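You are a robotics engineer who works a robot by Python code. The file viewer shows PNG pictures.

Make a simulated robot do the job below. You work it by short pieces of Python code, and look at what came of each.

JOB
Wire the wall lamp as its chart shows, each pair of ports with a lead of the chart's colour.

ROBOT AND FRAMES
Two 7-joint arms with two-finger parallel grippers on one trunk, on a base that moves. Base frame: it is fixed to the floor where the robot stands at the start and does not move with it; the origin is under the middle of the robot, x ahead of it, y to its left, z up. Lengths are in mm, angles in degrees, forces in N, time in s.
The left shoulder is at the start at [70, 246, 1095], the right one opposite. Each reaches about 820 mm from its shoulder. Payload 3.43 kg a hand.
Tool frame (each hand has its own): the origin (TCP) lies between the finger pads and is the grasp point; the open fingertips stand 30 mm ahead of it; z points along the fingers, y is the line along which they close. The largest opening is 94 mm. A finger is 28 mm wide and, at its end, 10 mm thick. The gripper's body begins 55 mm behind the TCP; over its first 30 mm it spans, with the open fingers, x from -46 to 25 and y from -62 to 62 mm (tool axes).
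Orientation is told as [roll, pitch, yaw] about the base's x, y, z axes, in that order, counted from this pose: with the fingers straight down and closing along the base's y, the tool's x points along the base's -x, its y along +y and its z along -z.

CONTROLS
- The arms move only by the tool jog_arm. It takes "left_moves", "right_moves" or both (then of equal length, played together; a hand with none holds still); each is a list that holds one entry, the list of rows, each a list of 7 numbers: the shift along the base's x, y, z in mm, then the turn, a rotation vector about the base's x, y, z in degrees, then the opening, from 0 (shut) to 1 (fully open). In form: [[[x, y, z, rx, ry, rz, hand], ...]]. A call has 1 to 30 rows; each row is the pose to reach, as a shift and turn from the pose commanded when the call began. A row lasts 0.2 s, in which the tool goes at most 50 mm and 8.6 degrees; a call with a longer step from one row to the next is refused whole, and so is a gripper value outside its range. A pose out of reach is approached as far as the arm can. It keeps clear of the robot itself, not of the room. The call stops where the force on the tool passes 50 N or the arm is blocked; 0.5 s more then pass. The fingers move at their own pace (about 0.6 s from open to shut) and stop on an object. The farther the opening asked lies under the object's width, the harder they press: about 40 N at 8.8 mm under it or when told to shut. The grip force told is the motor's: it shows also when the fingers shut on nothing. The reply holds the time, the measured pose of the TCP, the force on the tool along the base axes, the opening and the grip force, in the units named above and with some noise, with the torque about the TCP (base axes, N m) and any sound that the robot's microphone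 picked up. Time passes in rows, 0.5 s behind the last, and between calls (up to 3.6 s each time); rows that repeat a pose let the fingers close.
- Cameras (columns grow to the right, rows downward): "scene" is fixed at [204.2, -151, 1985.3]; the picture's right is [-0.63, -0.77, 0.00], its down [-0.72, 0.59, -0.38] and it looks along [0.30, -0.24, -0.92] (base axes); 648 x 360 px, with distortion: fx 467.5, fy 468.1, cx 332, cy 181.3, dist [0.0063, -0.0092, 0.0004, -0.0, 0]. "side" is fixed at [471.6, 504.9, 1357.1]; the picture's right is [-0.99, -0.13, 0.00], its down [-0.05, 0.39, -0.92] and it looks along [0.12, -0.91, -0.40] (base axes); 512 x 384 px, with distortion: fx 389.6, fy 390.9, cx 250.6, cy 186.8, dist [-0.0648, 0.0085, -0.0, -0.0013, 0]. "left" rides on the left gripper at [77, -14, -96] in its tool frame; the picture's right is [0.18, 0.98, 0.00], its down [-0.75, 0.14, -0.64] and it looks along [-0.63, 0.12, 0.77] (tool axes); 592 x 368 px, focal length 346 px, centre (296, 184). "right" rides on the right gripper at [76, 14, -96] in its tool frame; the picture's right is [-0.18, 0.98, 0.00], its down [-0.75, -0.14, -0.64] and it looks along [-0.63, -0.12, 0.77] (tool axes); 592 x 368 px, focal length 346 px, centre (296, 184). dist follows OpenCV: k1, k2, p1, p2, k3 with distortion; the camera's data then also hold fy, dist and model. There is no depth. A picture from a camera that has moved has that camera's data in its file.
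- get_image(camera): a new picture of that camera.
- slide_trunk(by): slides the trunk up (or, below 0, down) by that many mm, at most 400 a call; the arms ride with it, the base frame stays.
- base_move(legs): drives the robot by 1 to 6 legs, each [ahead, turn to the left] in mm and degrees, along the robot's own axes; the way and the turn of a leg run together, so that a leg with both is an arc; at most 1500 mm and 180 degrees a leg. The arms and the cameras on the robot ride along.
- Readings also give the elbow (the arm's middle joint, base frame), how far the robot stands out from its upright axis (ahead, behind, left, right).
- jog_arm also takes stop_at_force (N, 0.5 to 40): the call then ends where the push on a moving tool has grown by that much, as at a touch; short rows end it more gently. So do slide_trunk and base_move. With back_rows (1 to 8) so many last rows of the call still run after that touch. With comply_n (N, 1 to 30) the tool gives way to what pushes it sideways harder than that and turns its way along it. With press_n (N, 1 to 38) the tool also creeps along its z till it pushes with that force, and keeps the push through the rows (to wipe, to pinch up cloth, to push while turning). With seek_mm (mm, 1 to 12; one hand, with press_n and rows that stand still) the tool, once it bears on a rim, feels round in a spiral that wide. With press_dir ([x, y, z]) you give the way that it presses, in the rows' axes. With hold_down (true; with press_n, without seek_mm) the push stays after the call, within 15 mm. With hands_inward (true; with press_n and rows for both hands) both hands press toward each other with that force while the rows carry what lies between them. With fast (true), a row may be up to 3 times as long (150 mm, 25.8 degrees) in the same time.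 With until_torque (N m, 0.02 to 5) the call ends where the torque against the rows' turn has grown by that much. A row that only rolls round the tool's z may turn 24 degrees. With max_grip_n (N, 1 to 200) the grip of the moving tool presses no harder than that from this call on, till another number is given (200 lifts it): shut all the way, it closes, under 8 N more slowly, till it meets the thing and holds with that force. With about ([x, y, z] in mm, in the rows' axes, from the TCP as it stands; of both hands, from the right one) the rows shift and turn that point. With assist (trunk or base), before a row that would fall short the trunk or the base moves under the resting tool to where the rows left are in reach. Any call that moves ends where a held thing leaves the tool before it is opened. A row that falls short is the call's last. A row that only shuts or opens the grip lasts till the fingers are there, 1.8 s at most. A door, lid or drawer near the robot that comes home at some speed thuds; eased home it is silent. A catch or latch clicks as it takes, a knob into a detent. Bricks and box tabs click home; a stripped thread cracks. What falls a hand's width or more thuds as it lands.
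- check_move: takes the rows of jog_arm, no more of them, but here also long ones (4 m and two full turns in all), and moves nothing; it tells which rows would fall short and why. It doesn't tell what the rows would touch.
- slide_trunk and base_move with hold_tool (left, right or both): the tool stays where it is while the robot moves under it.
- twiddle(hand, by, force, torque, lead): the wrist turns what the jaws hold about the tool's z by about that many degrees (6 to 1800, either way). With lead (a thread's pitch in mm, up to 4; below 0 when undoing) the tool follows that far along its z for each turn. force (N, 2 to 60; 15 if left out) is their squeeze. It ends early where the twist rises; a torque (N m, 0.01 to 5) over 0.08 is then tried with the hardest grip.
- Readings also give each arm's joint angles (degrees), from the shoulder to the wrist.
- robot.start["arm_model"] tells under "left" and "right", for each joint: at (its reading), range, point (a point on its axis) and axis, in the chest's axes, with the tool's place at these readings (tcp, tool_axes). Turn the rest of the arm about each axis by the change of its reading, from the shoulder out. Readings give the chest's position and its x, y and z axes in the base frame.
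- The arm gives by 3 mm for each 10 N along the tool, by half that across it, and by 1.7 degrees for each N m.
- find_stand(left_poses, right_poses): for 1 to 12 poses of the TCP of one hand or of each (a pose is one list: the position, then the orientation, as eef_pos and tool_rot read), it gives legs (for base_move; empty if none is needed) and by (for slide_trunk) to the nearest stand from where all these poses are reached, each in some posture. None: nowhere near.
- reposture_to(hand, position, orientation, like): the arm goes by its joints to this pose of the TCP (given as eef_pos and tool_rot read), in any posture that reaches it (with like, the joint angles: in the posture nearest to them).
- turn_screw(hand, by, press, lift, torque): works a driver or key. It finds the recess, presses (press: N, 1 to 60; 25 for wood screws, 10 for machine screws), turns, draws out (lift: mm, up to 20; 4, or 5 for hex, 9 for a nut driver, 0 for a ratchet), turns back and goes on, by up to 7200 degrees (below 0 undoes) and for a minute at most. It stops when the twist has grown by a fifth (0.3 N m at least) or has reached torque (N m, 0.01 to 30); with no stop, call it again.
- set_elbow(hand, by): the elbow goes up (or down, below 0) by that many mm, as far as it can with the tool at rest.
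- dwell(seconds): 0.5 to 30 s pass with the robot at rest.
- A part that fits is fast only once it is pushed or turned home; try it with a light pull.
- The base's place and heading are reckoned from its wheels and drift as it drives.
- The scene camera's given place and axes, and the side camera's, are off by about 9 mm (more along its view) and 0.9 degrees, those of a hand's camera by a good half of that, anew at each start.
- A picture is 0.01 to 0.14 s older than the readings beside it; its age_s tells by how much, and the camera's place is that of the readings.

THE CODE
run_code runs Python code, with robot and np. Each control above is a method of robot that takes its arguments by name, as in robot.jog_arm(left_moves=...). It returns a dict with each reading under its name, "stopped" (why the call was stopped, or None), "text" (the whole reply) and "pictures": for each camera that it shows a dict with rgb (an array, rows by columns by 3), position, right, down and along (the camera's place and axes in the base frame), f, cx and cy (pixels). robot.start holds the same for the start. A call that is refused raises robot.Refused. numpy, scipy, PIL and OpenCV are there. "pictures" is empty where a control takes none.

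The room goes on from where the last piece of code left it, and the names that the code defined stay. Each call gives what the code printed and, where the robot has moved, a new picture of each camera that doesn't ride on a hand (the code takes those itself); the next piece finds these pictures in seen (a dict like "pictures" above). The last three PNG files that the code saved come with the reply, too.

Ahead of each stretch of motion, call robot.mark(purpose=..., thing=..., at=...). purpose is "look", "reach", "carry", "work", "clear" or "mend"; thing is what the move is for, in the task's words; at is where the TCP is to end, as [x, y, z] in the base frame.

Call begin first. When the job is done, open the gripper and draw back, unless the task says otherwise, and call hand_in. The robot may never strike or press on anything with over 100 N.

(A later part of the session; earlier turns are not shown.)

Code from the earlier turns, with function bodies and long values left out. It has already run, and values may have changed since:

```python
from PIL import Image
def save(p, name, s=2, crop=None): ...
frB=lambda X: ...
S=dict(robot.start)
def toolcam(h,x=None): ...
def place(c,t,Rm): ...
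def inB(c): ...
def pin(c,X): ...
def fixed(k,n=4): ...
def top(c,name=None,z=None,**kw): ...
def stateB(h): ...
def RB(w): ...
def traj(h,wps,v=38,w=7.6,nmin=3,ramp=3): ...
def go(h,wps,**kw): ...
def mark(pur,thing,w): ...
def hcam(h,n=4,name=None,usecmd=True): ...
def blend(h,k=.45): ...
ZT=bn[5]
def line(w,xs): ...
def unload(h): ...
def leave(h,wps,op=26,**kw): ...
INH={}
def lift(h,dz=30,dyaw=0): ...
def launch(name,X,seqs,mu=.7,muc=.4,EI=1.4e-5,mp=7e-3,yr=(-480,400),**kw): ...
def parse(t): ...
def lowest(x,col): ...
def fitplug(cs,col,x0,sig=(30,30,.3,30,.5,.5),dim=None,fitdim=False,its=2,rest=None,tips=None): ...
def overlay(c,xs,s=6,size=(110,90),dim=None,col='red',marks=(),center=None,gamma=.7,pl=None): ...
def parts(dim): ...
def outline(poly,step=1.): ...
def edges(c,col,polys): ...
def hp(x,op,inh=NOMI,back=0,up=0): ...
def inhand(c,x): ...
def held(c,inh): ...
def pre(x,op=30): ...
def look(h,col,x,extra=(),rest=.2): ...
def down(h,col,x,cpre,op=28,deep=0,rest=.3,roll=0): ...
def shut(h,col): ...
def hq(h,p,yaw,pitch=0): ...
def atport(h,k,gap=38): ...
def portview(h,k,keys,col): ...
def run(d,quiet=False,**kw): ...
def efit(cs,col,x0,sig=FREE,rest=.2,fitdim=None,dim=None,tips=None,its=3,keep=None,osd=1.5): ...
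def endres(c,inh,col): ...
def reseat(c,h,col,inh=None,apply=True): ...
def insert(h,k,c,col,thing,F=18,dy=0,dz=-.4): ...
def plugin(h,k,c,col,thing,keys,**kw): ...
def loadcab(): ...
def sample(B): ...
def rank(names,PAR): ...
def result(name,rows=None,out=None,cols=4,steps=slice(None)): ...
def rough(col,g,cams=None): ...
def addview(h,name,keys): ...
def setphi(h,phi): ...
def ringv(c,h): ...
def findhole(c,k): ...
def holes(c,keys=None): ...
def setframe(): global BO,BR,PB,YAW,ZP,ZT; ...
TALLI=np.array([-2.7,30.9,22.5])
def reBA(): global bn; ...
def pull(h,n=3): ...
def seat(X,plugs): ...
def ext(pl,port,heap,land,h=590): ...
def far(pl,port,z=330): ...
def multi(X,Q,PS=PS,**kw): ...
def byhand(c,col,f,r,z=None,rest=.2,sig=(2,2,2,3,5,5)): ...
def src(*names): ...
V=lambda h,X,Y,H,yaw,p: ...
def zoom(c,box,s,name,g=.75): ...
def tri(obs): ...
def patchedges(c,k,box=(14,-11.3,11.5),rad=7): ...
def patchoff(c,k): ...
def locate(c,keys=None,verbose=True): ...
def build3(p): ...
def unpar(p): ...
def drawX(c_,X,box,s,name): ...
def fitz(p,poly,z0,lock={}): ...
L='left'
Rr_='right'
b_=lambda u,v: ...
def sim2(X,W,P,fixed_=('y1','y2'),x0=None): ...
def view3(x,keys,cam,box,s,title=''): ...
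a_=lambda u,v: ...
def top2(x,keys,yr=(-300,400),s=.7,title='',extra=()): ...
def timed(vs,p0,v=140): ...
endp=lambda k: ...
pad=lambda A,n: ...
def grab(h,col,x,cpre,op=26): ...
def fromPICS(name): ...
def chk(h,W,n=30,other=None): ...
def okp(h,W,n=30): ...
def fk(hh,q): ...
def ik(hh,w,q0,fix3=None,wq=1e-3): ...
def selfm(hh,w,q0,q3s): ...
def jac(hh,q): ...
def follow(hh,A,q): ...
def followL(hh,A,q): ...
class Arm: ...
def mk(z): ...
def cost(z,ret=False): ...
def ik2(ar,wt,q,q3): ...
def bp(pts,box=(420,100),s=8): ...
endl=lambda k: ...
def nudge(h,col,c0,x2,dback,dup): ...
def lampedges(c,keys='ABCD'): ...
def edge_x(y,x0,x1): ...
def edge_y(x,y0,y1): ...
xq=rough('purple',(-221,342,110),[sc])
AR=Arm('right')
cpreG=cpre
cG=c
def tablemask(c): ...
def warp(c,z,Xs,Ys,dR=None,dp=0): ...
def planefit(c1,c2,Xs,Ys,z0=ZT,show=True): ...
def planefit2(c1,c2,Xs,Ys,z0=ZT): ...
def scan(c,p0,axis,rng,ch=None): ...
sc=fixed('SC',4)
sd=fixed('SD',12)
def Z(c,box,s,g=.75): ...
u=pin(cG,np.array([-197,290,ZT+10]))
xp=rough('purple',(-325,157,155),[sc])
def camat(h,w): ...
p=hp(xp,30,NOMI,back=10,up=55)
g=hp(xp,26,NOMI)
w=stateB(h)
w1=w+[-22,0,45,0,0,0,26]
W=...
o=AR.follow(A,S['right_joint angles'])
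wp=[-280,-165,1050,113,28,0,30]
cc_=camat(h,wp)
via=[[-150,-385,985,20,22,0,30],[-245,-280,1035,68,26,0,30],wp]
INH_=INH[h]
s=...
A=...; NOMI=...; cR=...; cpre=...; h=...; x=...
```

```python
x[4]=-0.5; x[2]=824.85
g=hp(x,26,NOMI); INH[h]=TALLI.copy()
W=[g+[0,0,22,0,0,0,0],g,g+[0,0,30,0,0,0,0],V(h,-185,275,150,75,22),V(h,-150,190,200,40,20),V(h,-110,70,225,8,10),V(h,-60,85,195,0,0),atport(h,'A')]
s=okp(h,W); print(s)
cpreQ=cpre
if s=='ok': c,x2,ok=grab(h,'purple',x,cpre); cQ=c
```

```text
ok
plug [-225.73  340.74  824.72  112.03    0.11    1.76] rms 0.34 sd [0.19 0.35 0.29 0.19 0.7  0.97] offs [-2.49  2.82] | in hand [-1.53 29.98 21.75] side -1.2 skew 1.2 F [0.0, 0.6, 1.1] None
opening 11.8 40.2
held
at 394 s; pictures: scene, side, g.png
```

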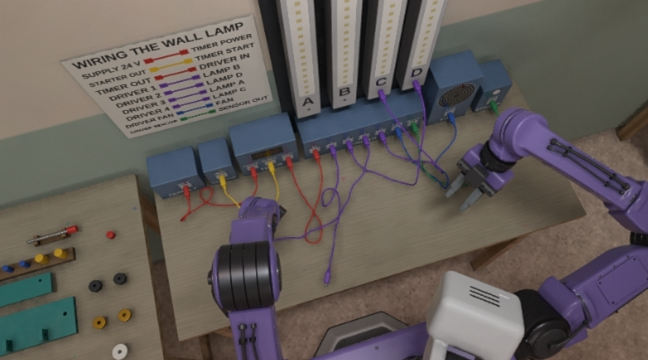

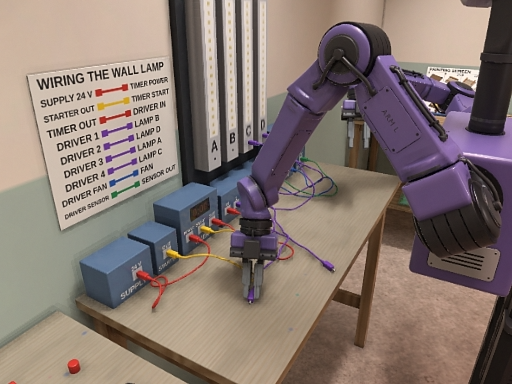

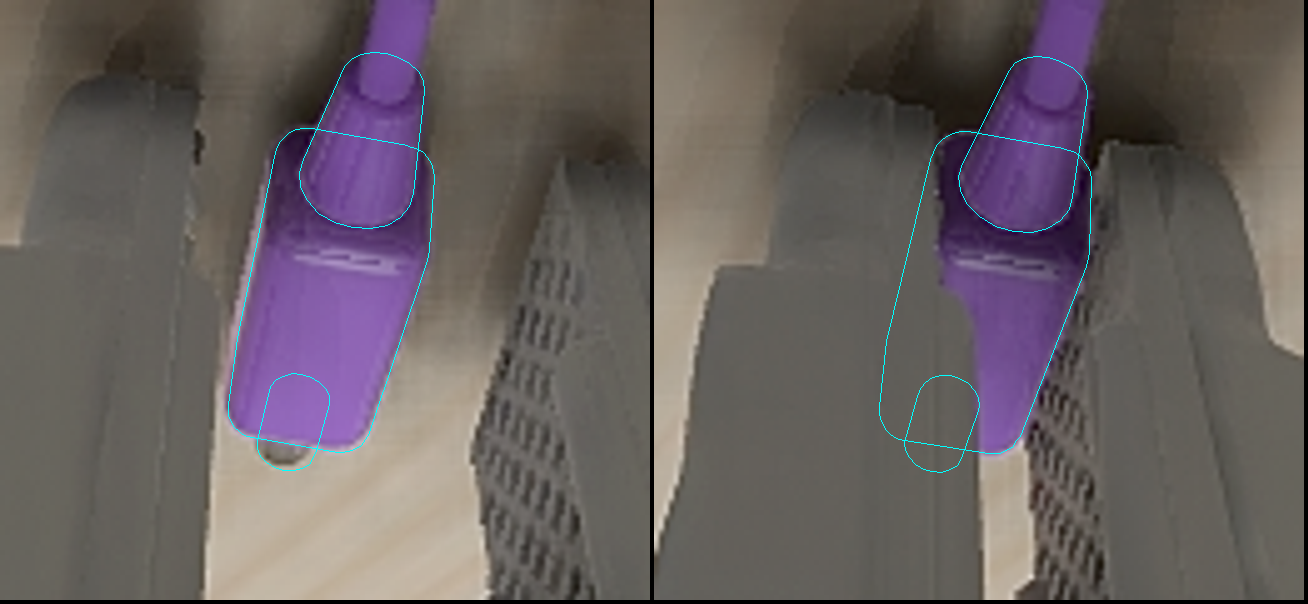

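```python
try: zt=planefit2(cQ,cpreQ,np.arange(-350,-100,.5),np.arange(310,480,.5)); print(zt-ZT)
except Exception as e: print(e)
cQh=hcam(h); reseat(cQh,h,'purple',apply=False)
W=[lift(h,30),V(h,-205,312,90,97,14),V(h,-180,272,145,75,22)]
mark('carry','purple lead (DRIVER 3 - LAMP A)',atport(h,'A'))
r=go(h,W,v=24)
def views(box=(170,150,330,310)):
    global sd,cR,sc
    sd=fixed('SD',8); zoom(sd,box,6,'a.png'); cR=hcam(Rr_,4); Z(cR,(0,20,240,280),4).rotate(180).save('b.png'); sc=fixed('SC',4); top(sc,'top.png')
views()
```

```text
[-2.39 -0.29  0.05  0.07 -0.46 -1.33] corr 0.98 50661 sd [0.1  0.02 0.03 0.02 0.15 0.3 ]
-2.393362182053579
end residuals [-0.02  0.51] (8, 5) -> [-1.42 30.04 21.17]
left err [0.4 1.1 1.5] [-0.  -0.4 -0.1]
left B [-185.3  252.   985.8] rpyB [ -0.5 -43.8  75.3] F(B) [ 1.8  0.8 -0.8] open 11.6 grip 39.7 q [159, -12, 28, 112, -25, -78, 156]
t 396.4 stopped None
at 396 s; pictures: scene, side, a.png, b.png, top.png
```

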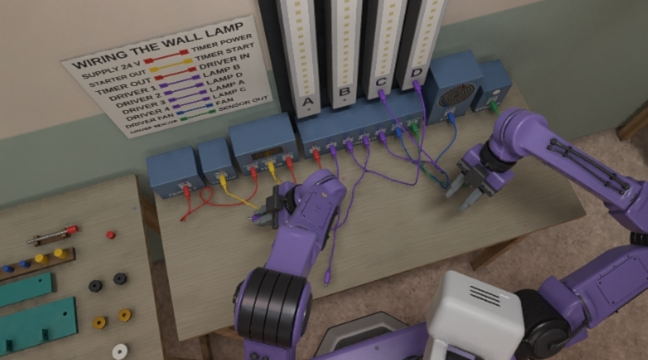

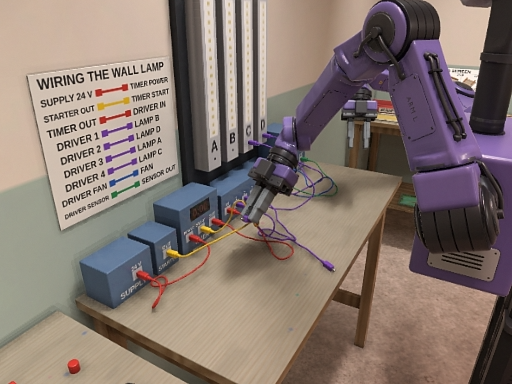

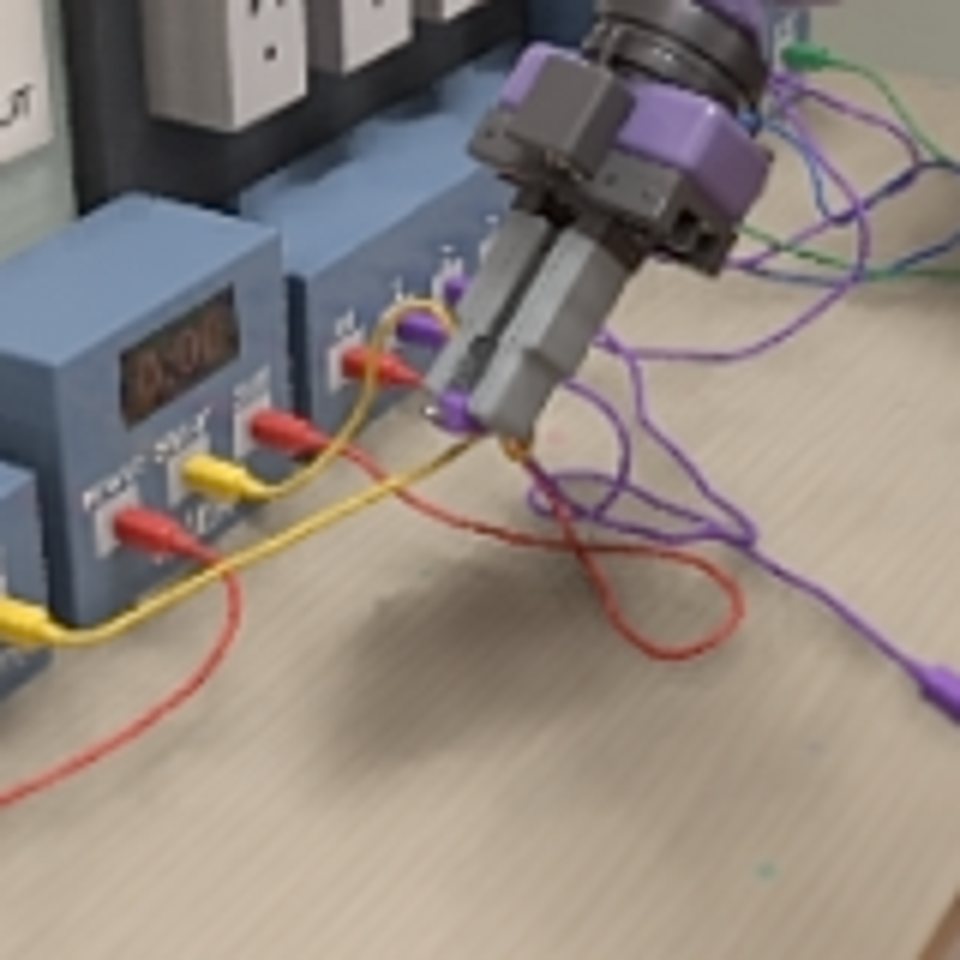

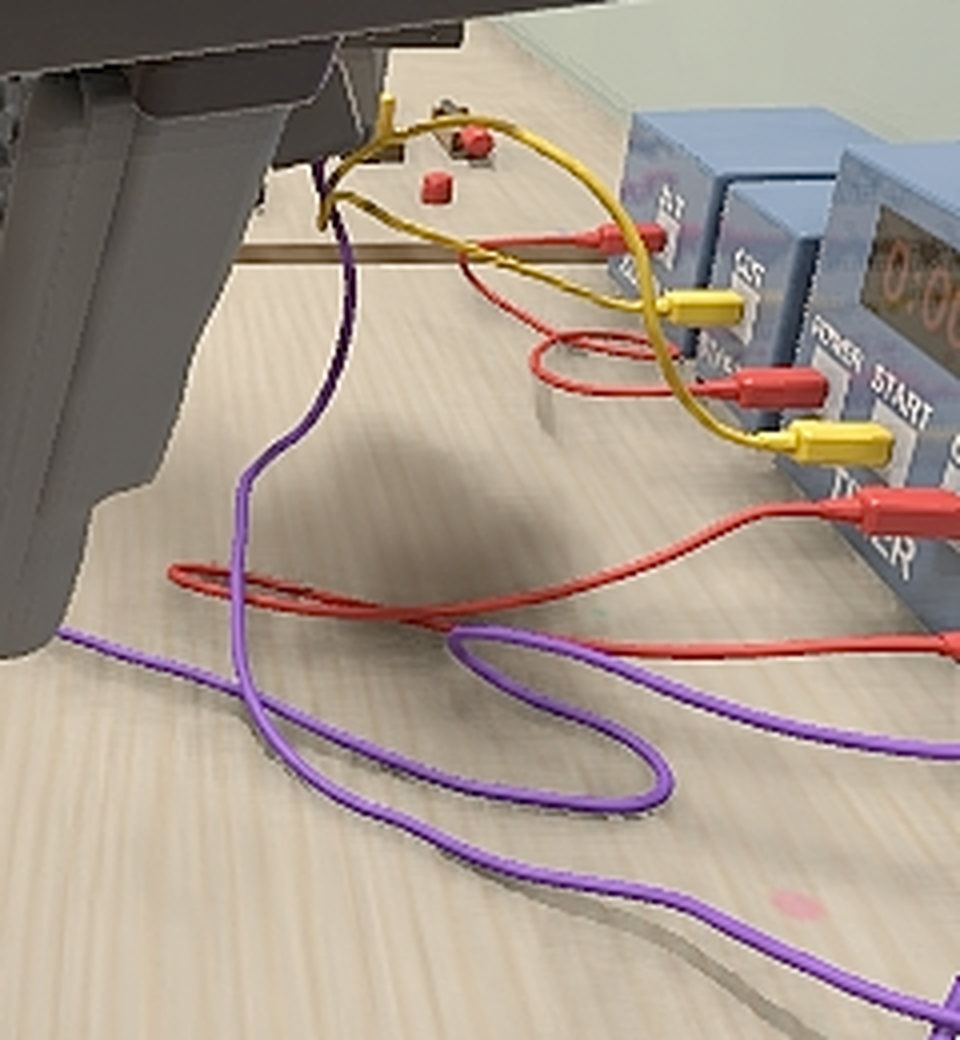

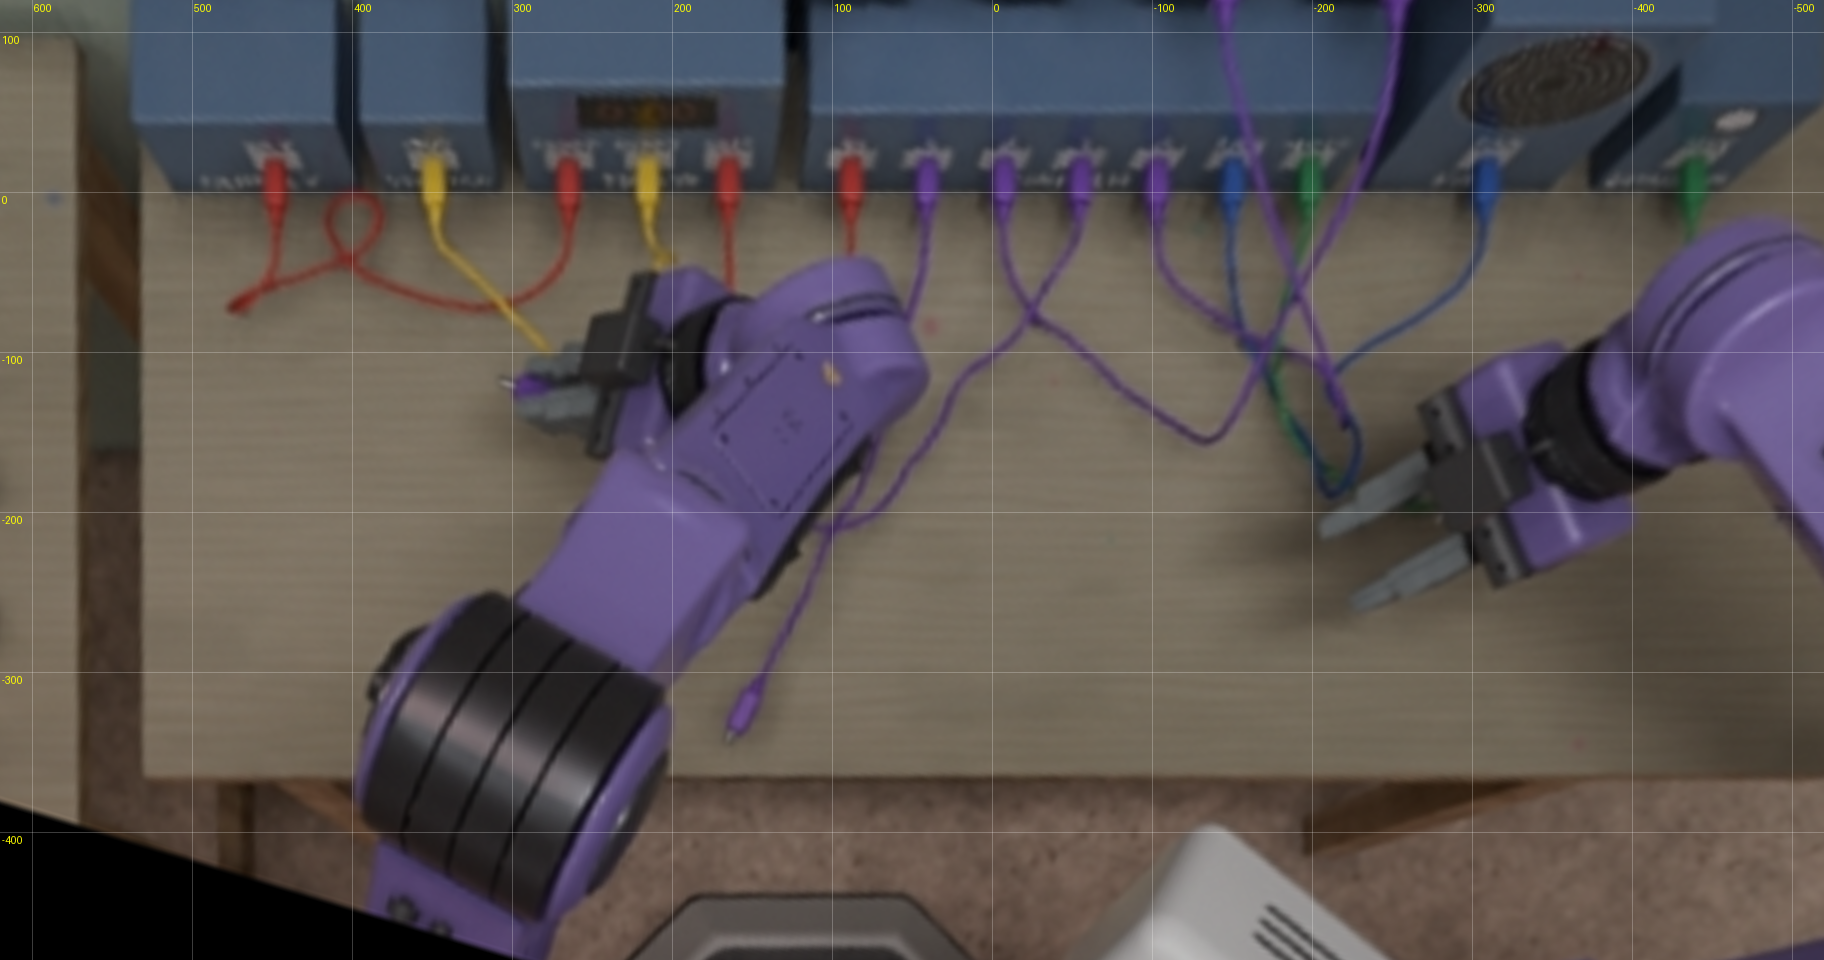

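```python
INH[h]=np.array([-2.0,30.8,21.6])
cl=hcam(h); save(cl,'left.png',2)
W=[V(h,-165,215,190,50,22),V(h,-130,130,222,22,18),V(h,-85,28,200,3,8)]
s=okp(h,W+[V(h,-45,78,189,0,0),atport(h,'A')]); print(s)
if s=='ok':
    W=W[:2]; mark('carry','purple lead (DRIVER 3 - LAMP A)',W[-1])
    r=go(h,W,v=12,stop_at_force=4); views()
```

```text
ok
left err [-0.9  0.5  0.9] [-0.3 -0.1 -0.1]
left B [-150.5  122.6 1064. ] rpyB [ -0.4 -39.6  22.2] F(B) [0.1 0.1 0.6] open 11.6 grip 40.1 q [154, 8, 51, 110, -52, -76, 125]
t 403.5 stopped None
at 404 s; pictures: scene, side, a.png, b.png, top.png
```

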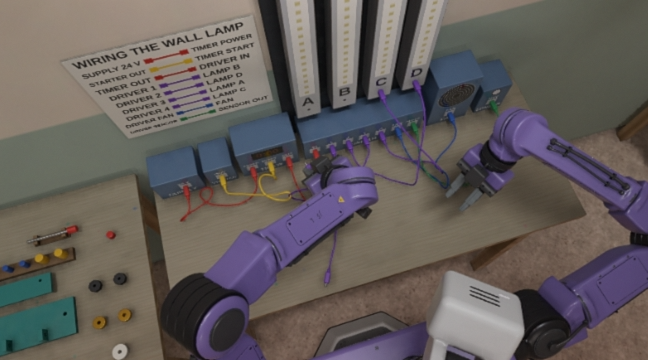

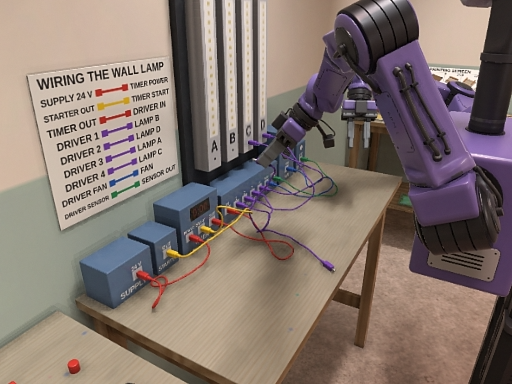

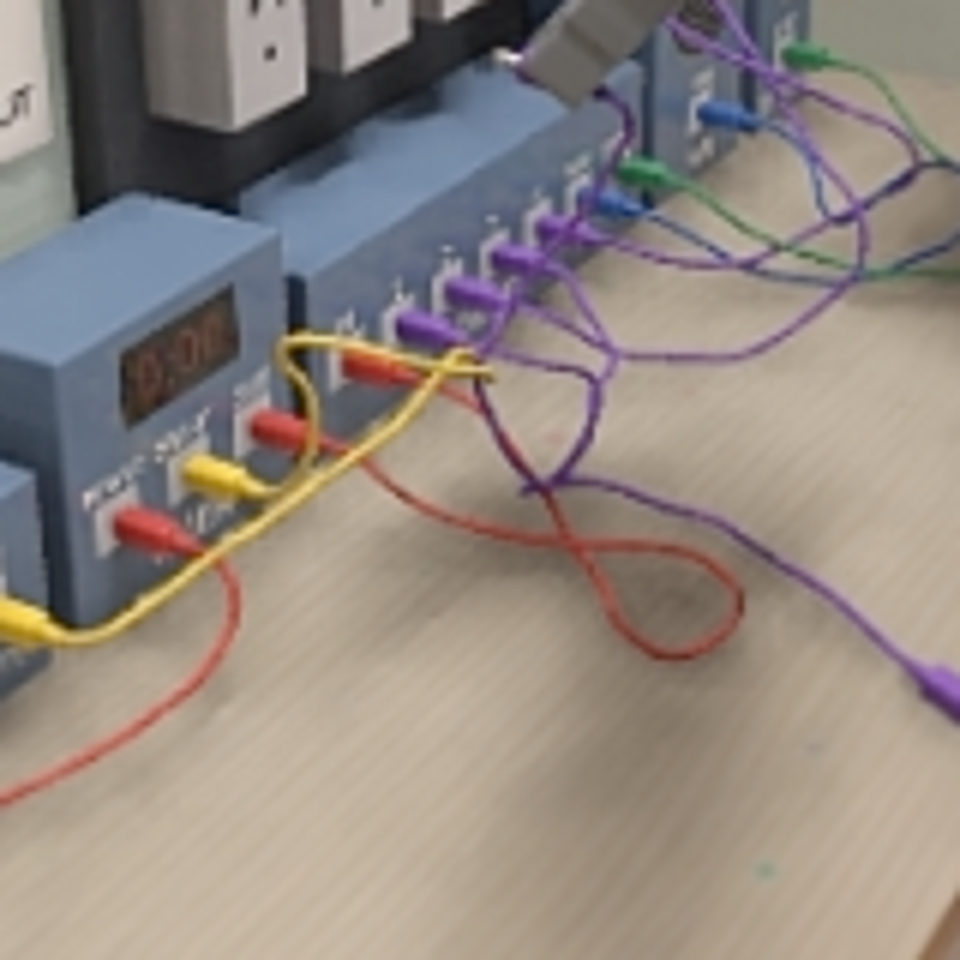

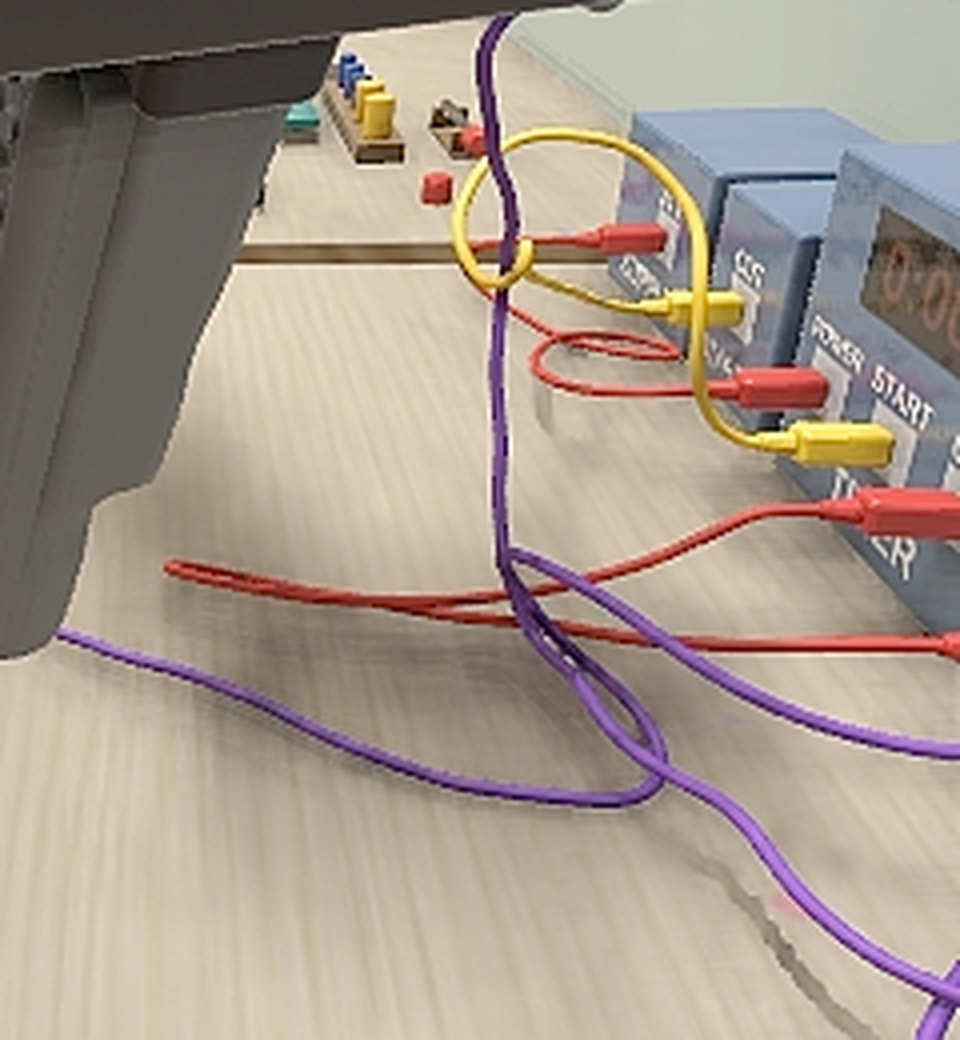

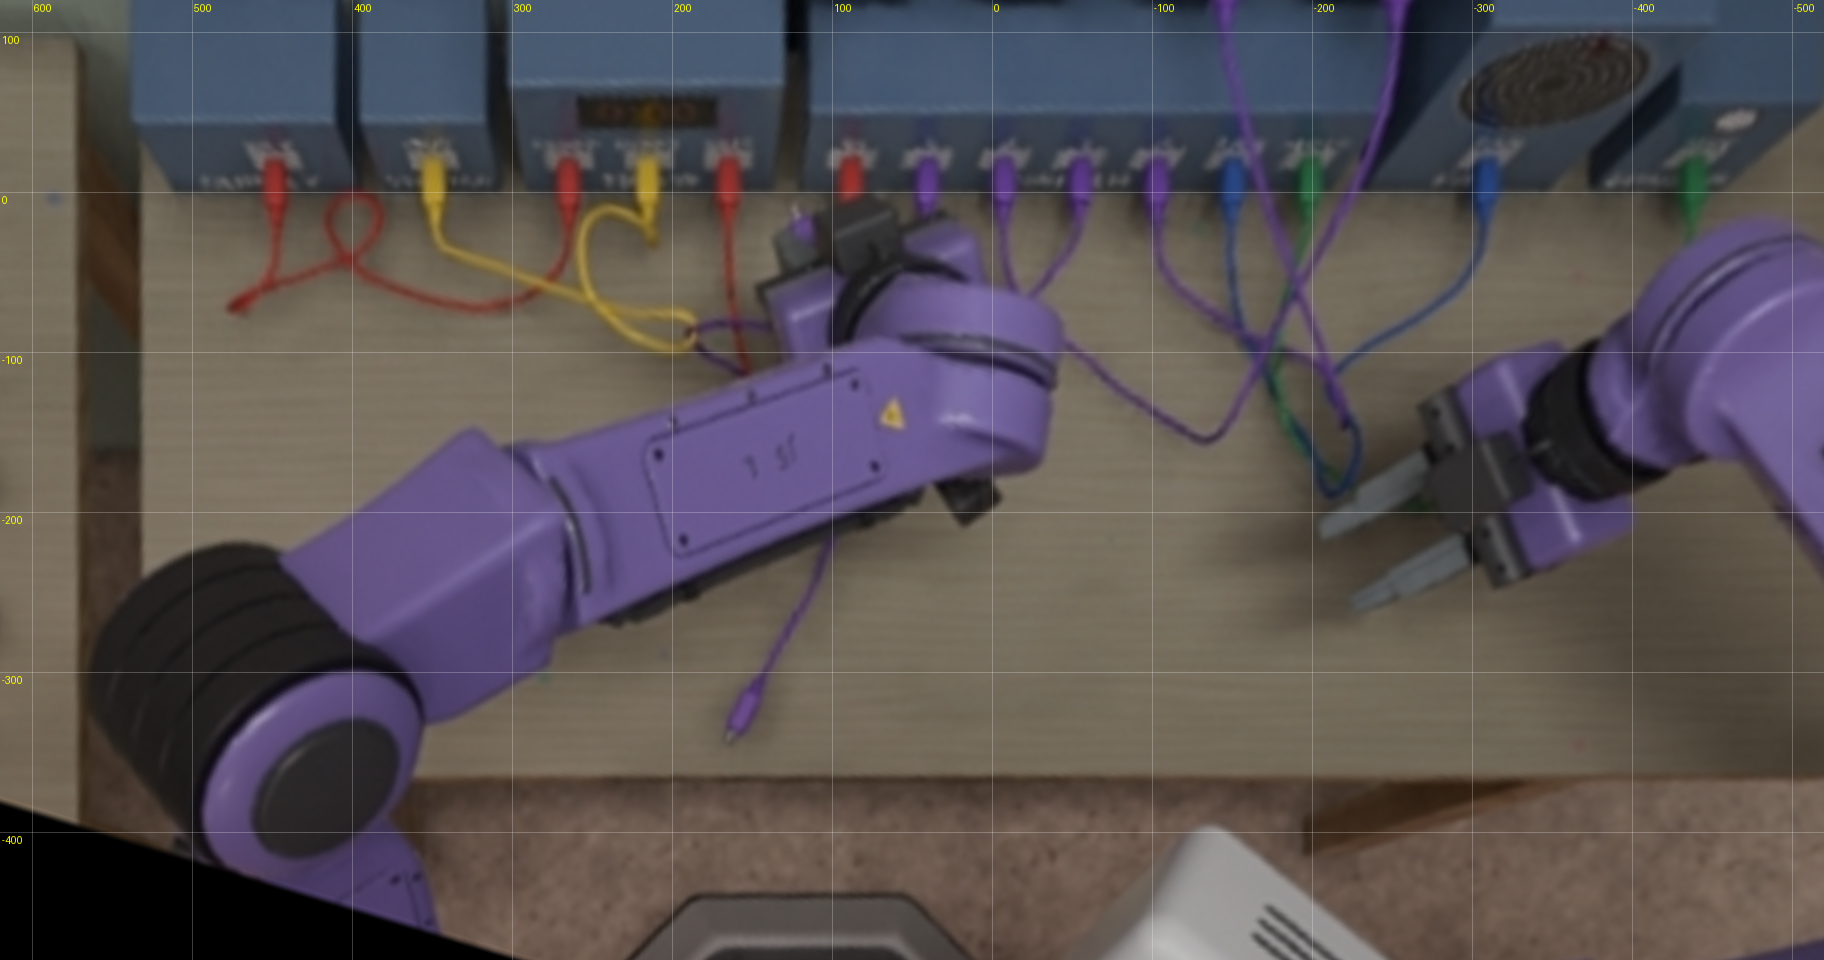

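```python
blend(h)
W=[V(h,-70,96,200,5,5),atport(h,'A')]
s=okp(h,W); print(s)
if s=='ok':
    mark('carry','purple lead (DRIVER 3 - LAMP A)',W[-1])
    r=go(h,W,v=22); blend(h)
    c=hcam(h); reseat(c,h,'purple',apply=False)
    c,d=portview(h,'A',None,'purple')
    sd=fixed('SD',8); zoom(sd,(150,130,330,310),6,'a.png')
```

```text
ok
left err [1.7 1.3 2.6] [ 0.1  0.1 -0.1]
left B [ -11.4   90.5 1038.3] rpyB [  0.1 -21.5  -0.1] F(B) [-0.6 -0.1 -0.3] open 11.6 grip 39.6 q [124, 6, 60, 68, -43, -82, 77]
t 406.1 stopped None
end residuals [-0.4   0.81] (8, 2) -> [-1.79 30.92 21.15]
tcp by ['B'] 0 edges [ -11.69   90.98 1037.53] shift [ 0.07  0.66 -0.41] res [ 0. -0.]
plug [   1.49   91.03 1009.62   -0.07   -0.04    0.13] tip-hole [-13.59   1.79   1.82]
at 406 s; pictures: scene, side, left.png, t.png, a.png
```

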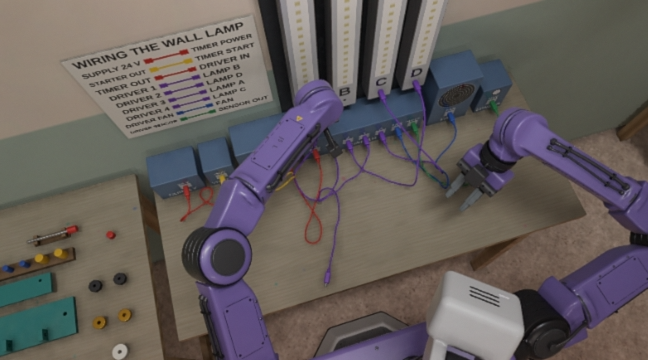

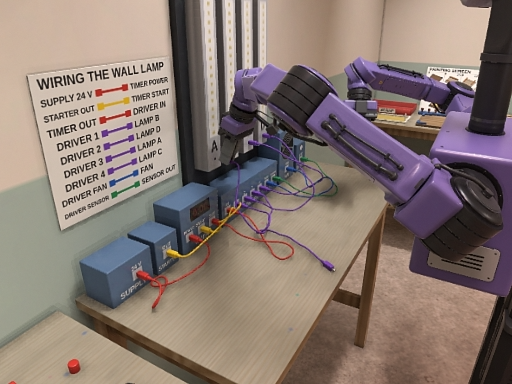

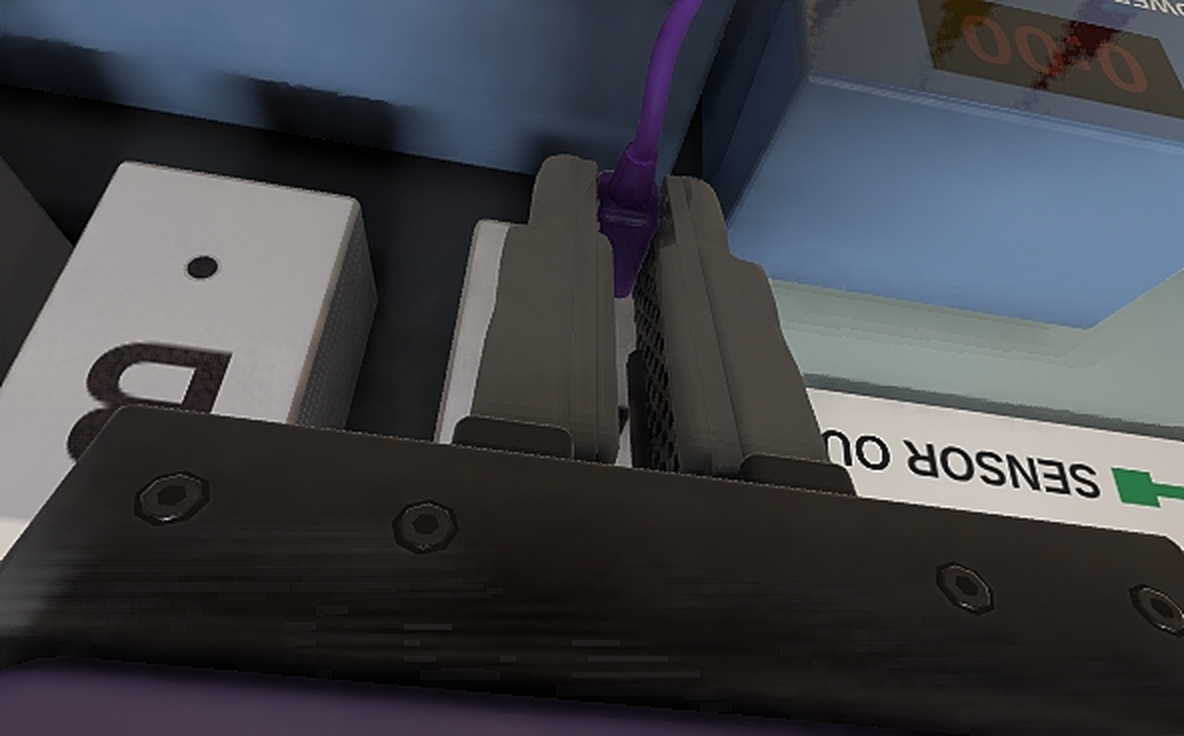

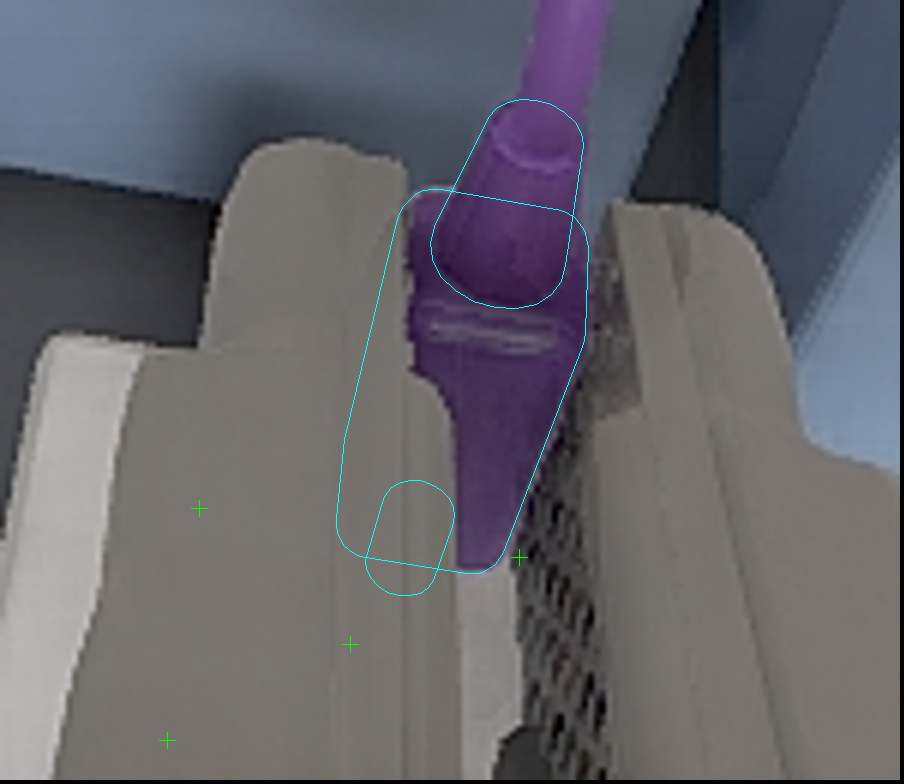

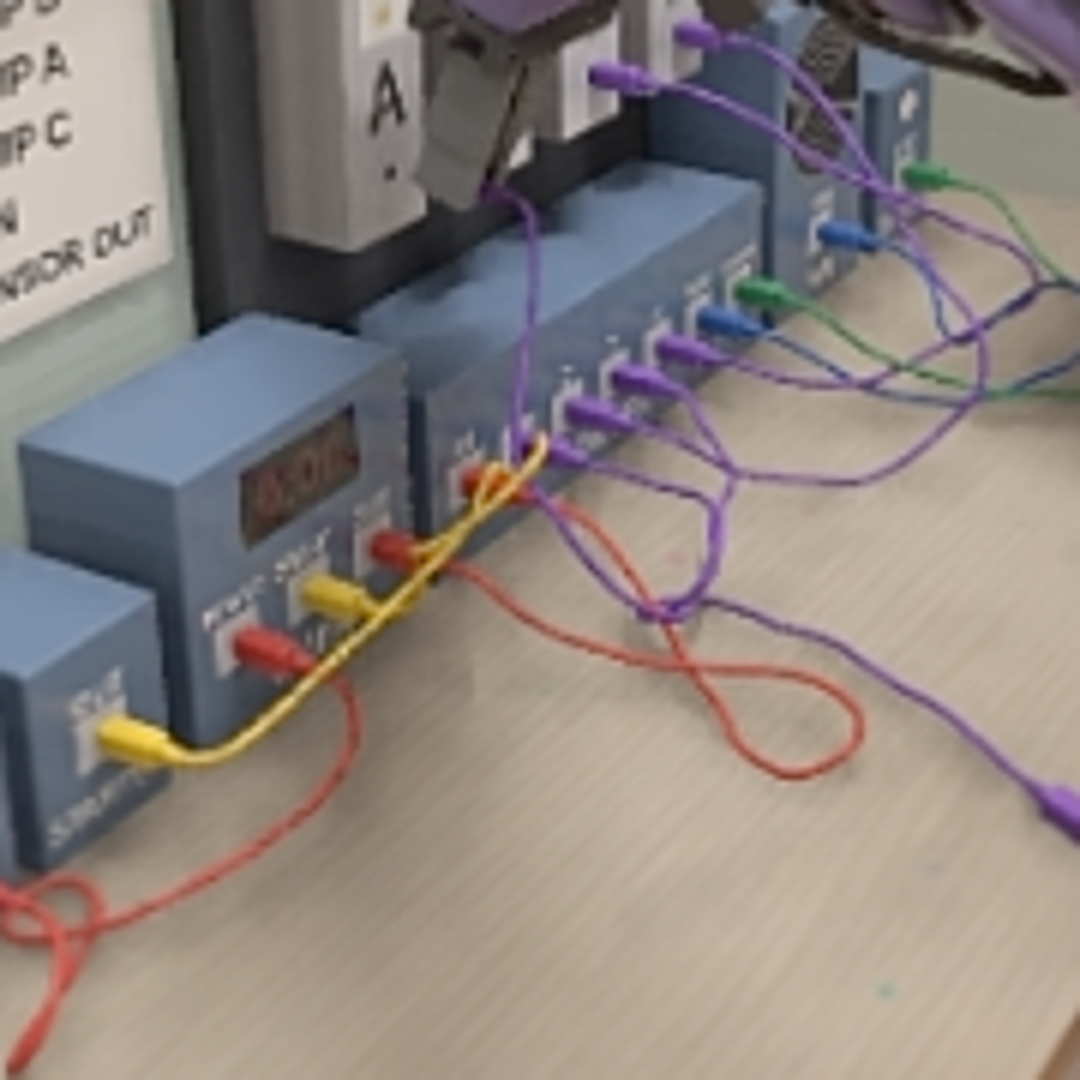

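```python
INH[h]=np.array([-1.85,30.8,21.8])
c2=plugin(h,'A',c,'purple','purple lead into LAMP A',['B'],dy=0,dz=-0.1)
sd=fixed('SD',8); zoom(sd,(150,130,330,310),6,'a.png'); cR=hcam(Rr_,4); Z(cR,(0,20,240,280),4).rotate(180).save('b.png')
```

```text
left err [-8.7 -0.   0.9] [0.2 0.4 0. ]
left B [  11.5   88.  1035.8] rpyB [  0.2 -21.4  -0. ] F(B) [-6.4  3.4  1.9] open 11.6 grip 40.0 q [120, 2, 60, 58, -41, -83, 73]
t 410.2 stopped stopped in row 14 (left hand): the force on the tool changed by as much as was asked; the commanded pose now lies on the row's line, as far along as the tool got
['heard: snap', "stopped in row 14 (left hand): the force on the tool changed by as much as was asked; the commanded pose now lies on the row's line, as far along as the tool got"]
expected seat [  10.3   89.2 1035.6]
tcp by ['B'] 0 edges [  11.35   88.55 1035.84] shift [-0.15  0.15 -0.33] res [ 0. -0.]
pull force [-0.3  1.6  3.4] X [  11.2   88.2 1035.6]
tcp by ['B'] 0 edges [  11.23   88.55 1035.35] shift [ 0.12  0.39 -0.15] res [ 0. -0.]
at 411 s; pictures: scene, side, left.png, a.png, b.png
```

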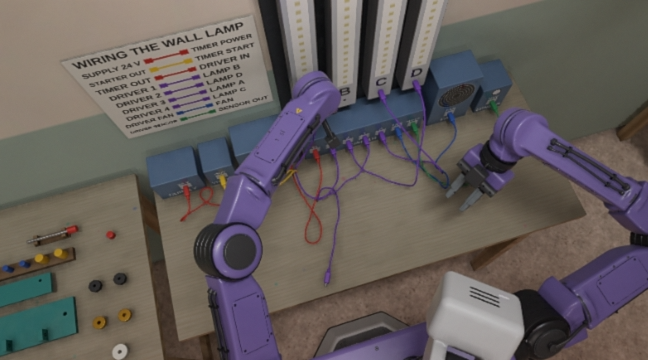

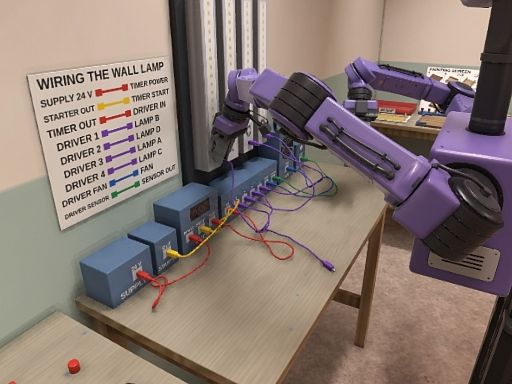

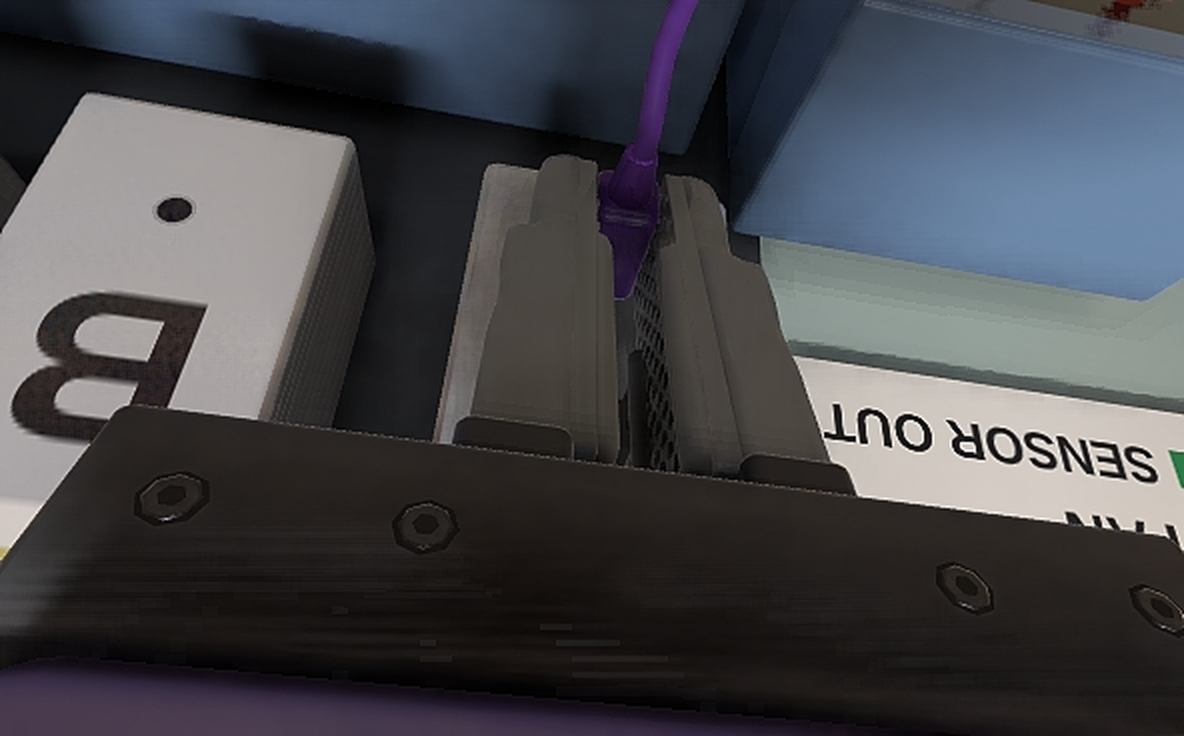

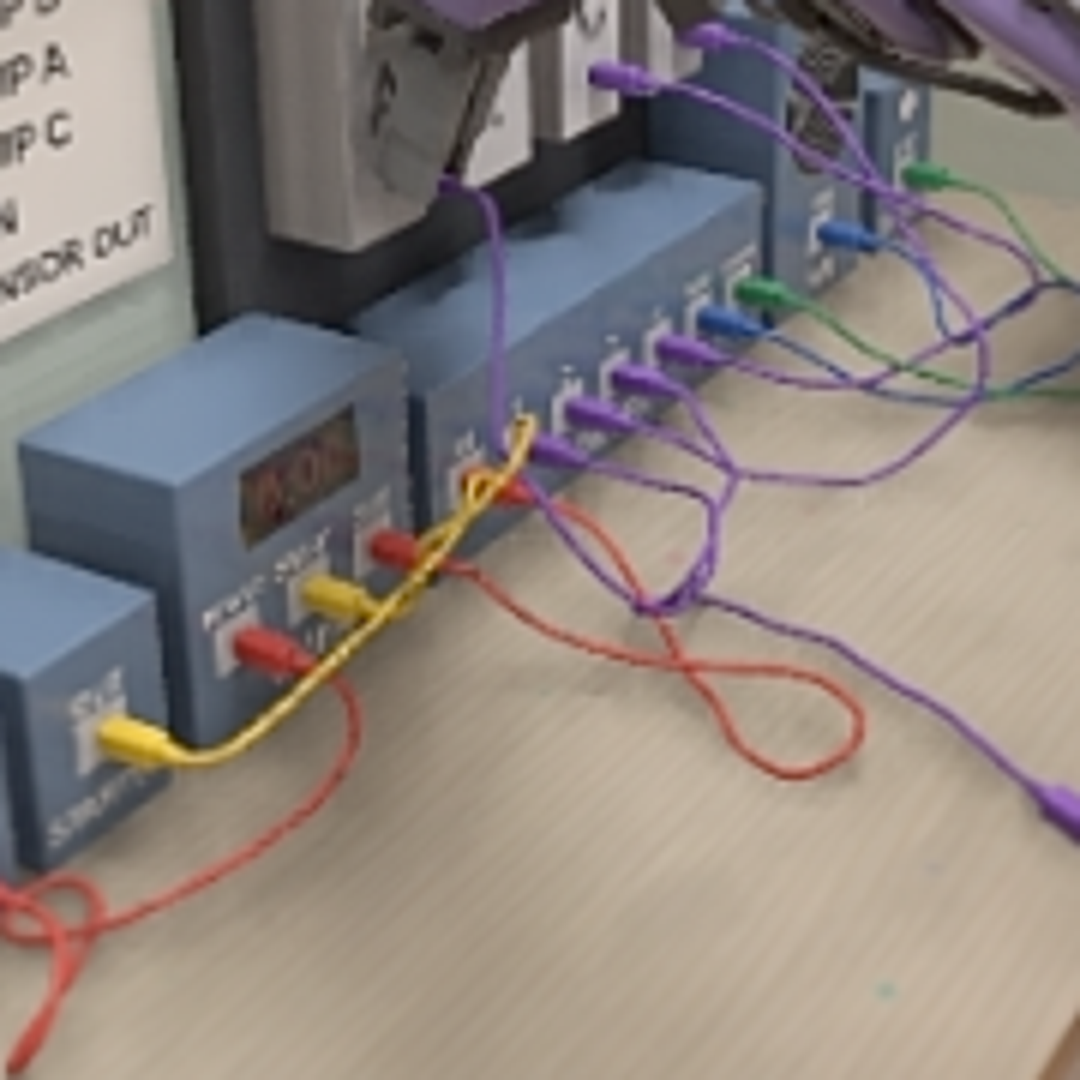

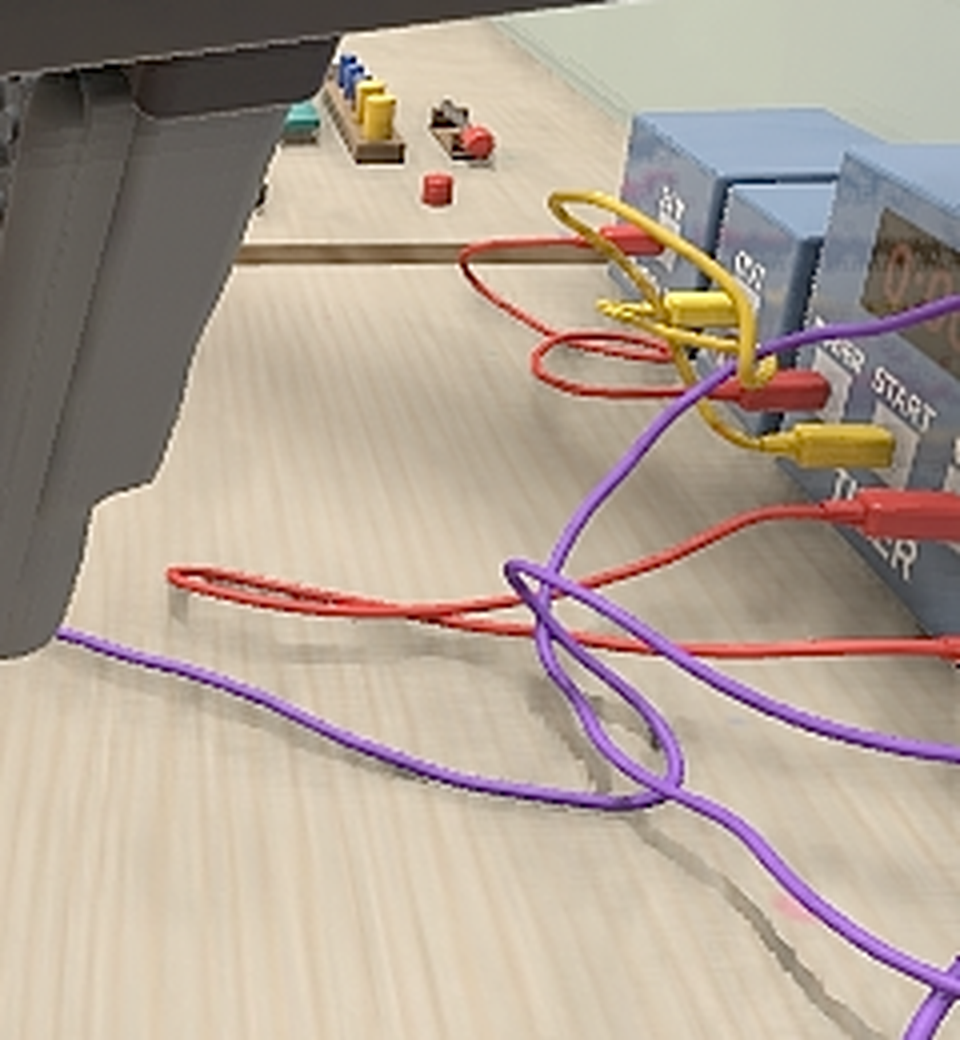

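```python
r=pull(h,3.5)
AL=Arm('left'); w=stateB(h); w1=w+[-22,0,45,0,0,0,26]
print(sd['position'])
for wp in ([-300,430,1040,-30,22,0,60],[-330,480,1020,-40,22,0,60],[-280,400,1120,-40,22,0,60]):
    W=[w1,[-150,220,1085,-10,22,0,45],wp]; A=traj(h,W); o=AL.follow(A,S['left_joint angles']); t,Rm,P_,_=AL.fk(o[-1,:7])
    print(wp,okp(h,W),o[-1].round(),'side:',pin(sd,np.array([t,P_[5],P_[3]])).round().tolist(),'scene:',pin(sc,np.array([t,P_[5],P_[3]])).round().tolist())
```

```text
pull force [ 3.6 -0.5  3.4] X [  11.1   88.2 1035.4]
[-559.33  904.26 1356.97]
[-300, 430, 1040, -30, 22, 0, 60] ok [ 159.  112.   58.  139.  -30. -135.   57. -584.  601. 1004.    0.] side: [[263.0, 236.0], [293.0, 140.0], [440.0, 425.0]] scene: [[189.0, 285.0], [142.0, 309.0], [129.0, 469.0]]
[-330, 480, 1020, -40, 22, 0, 60] ok [ 153.  124.   66.  136.  -20. -149.   45. -620.  579.  963.    0.] side: [[265.0, 267.0], [289.0, 172.0], [475.0, 453.0]] scene: [[170.0, 308.0], [111.0, 336.0], [153.0, 482.0]]
[-280, 400, 1120, -40, 22, 0, 60] ok [ 164.   92.   58.  127.  -20. -127.   48. -548.  614. 1100.    0.] side: [[262.0, 181.0], [283.0, 72.0], [413.0, 343.0]] scene: [[191.0, 262.0], [131.0, 279.0], [94.0, 457.0]]
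at 412 s; pictures: scene, side
```

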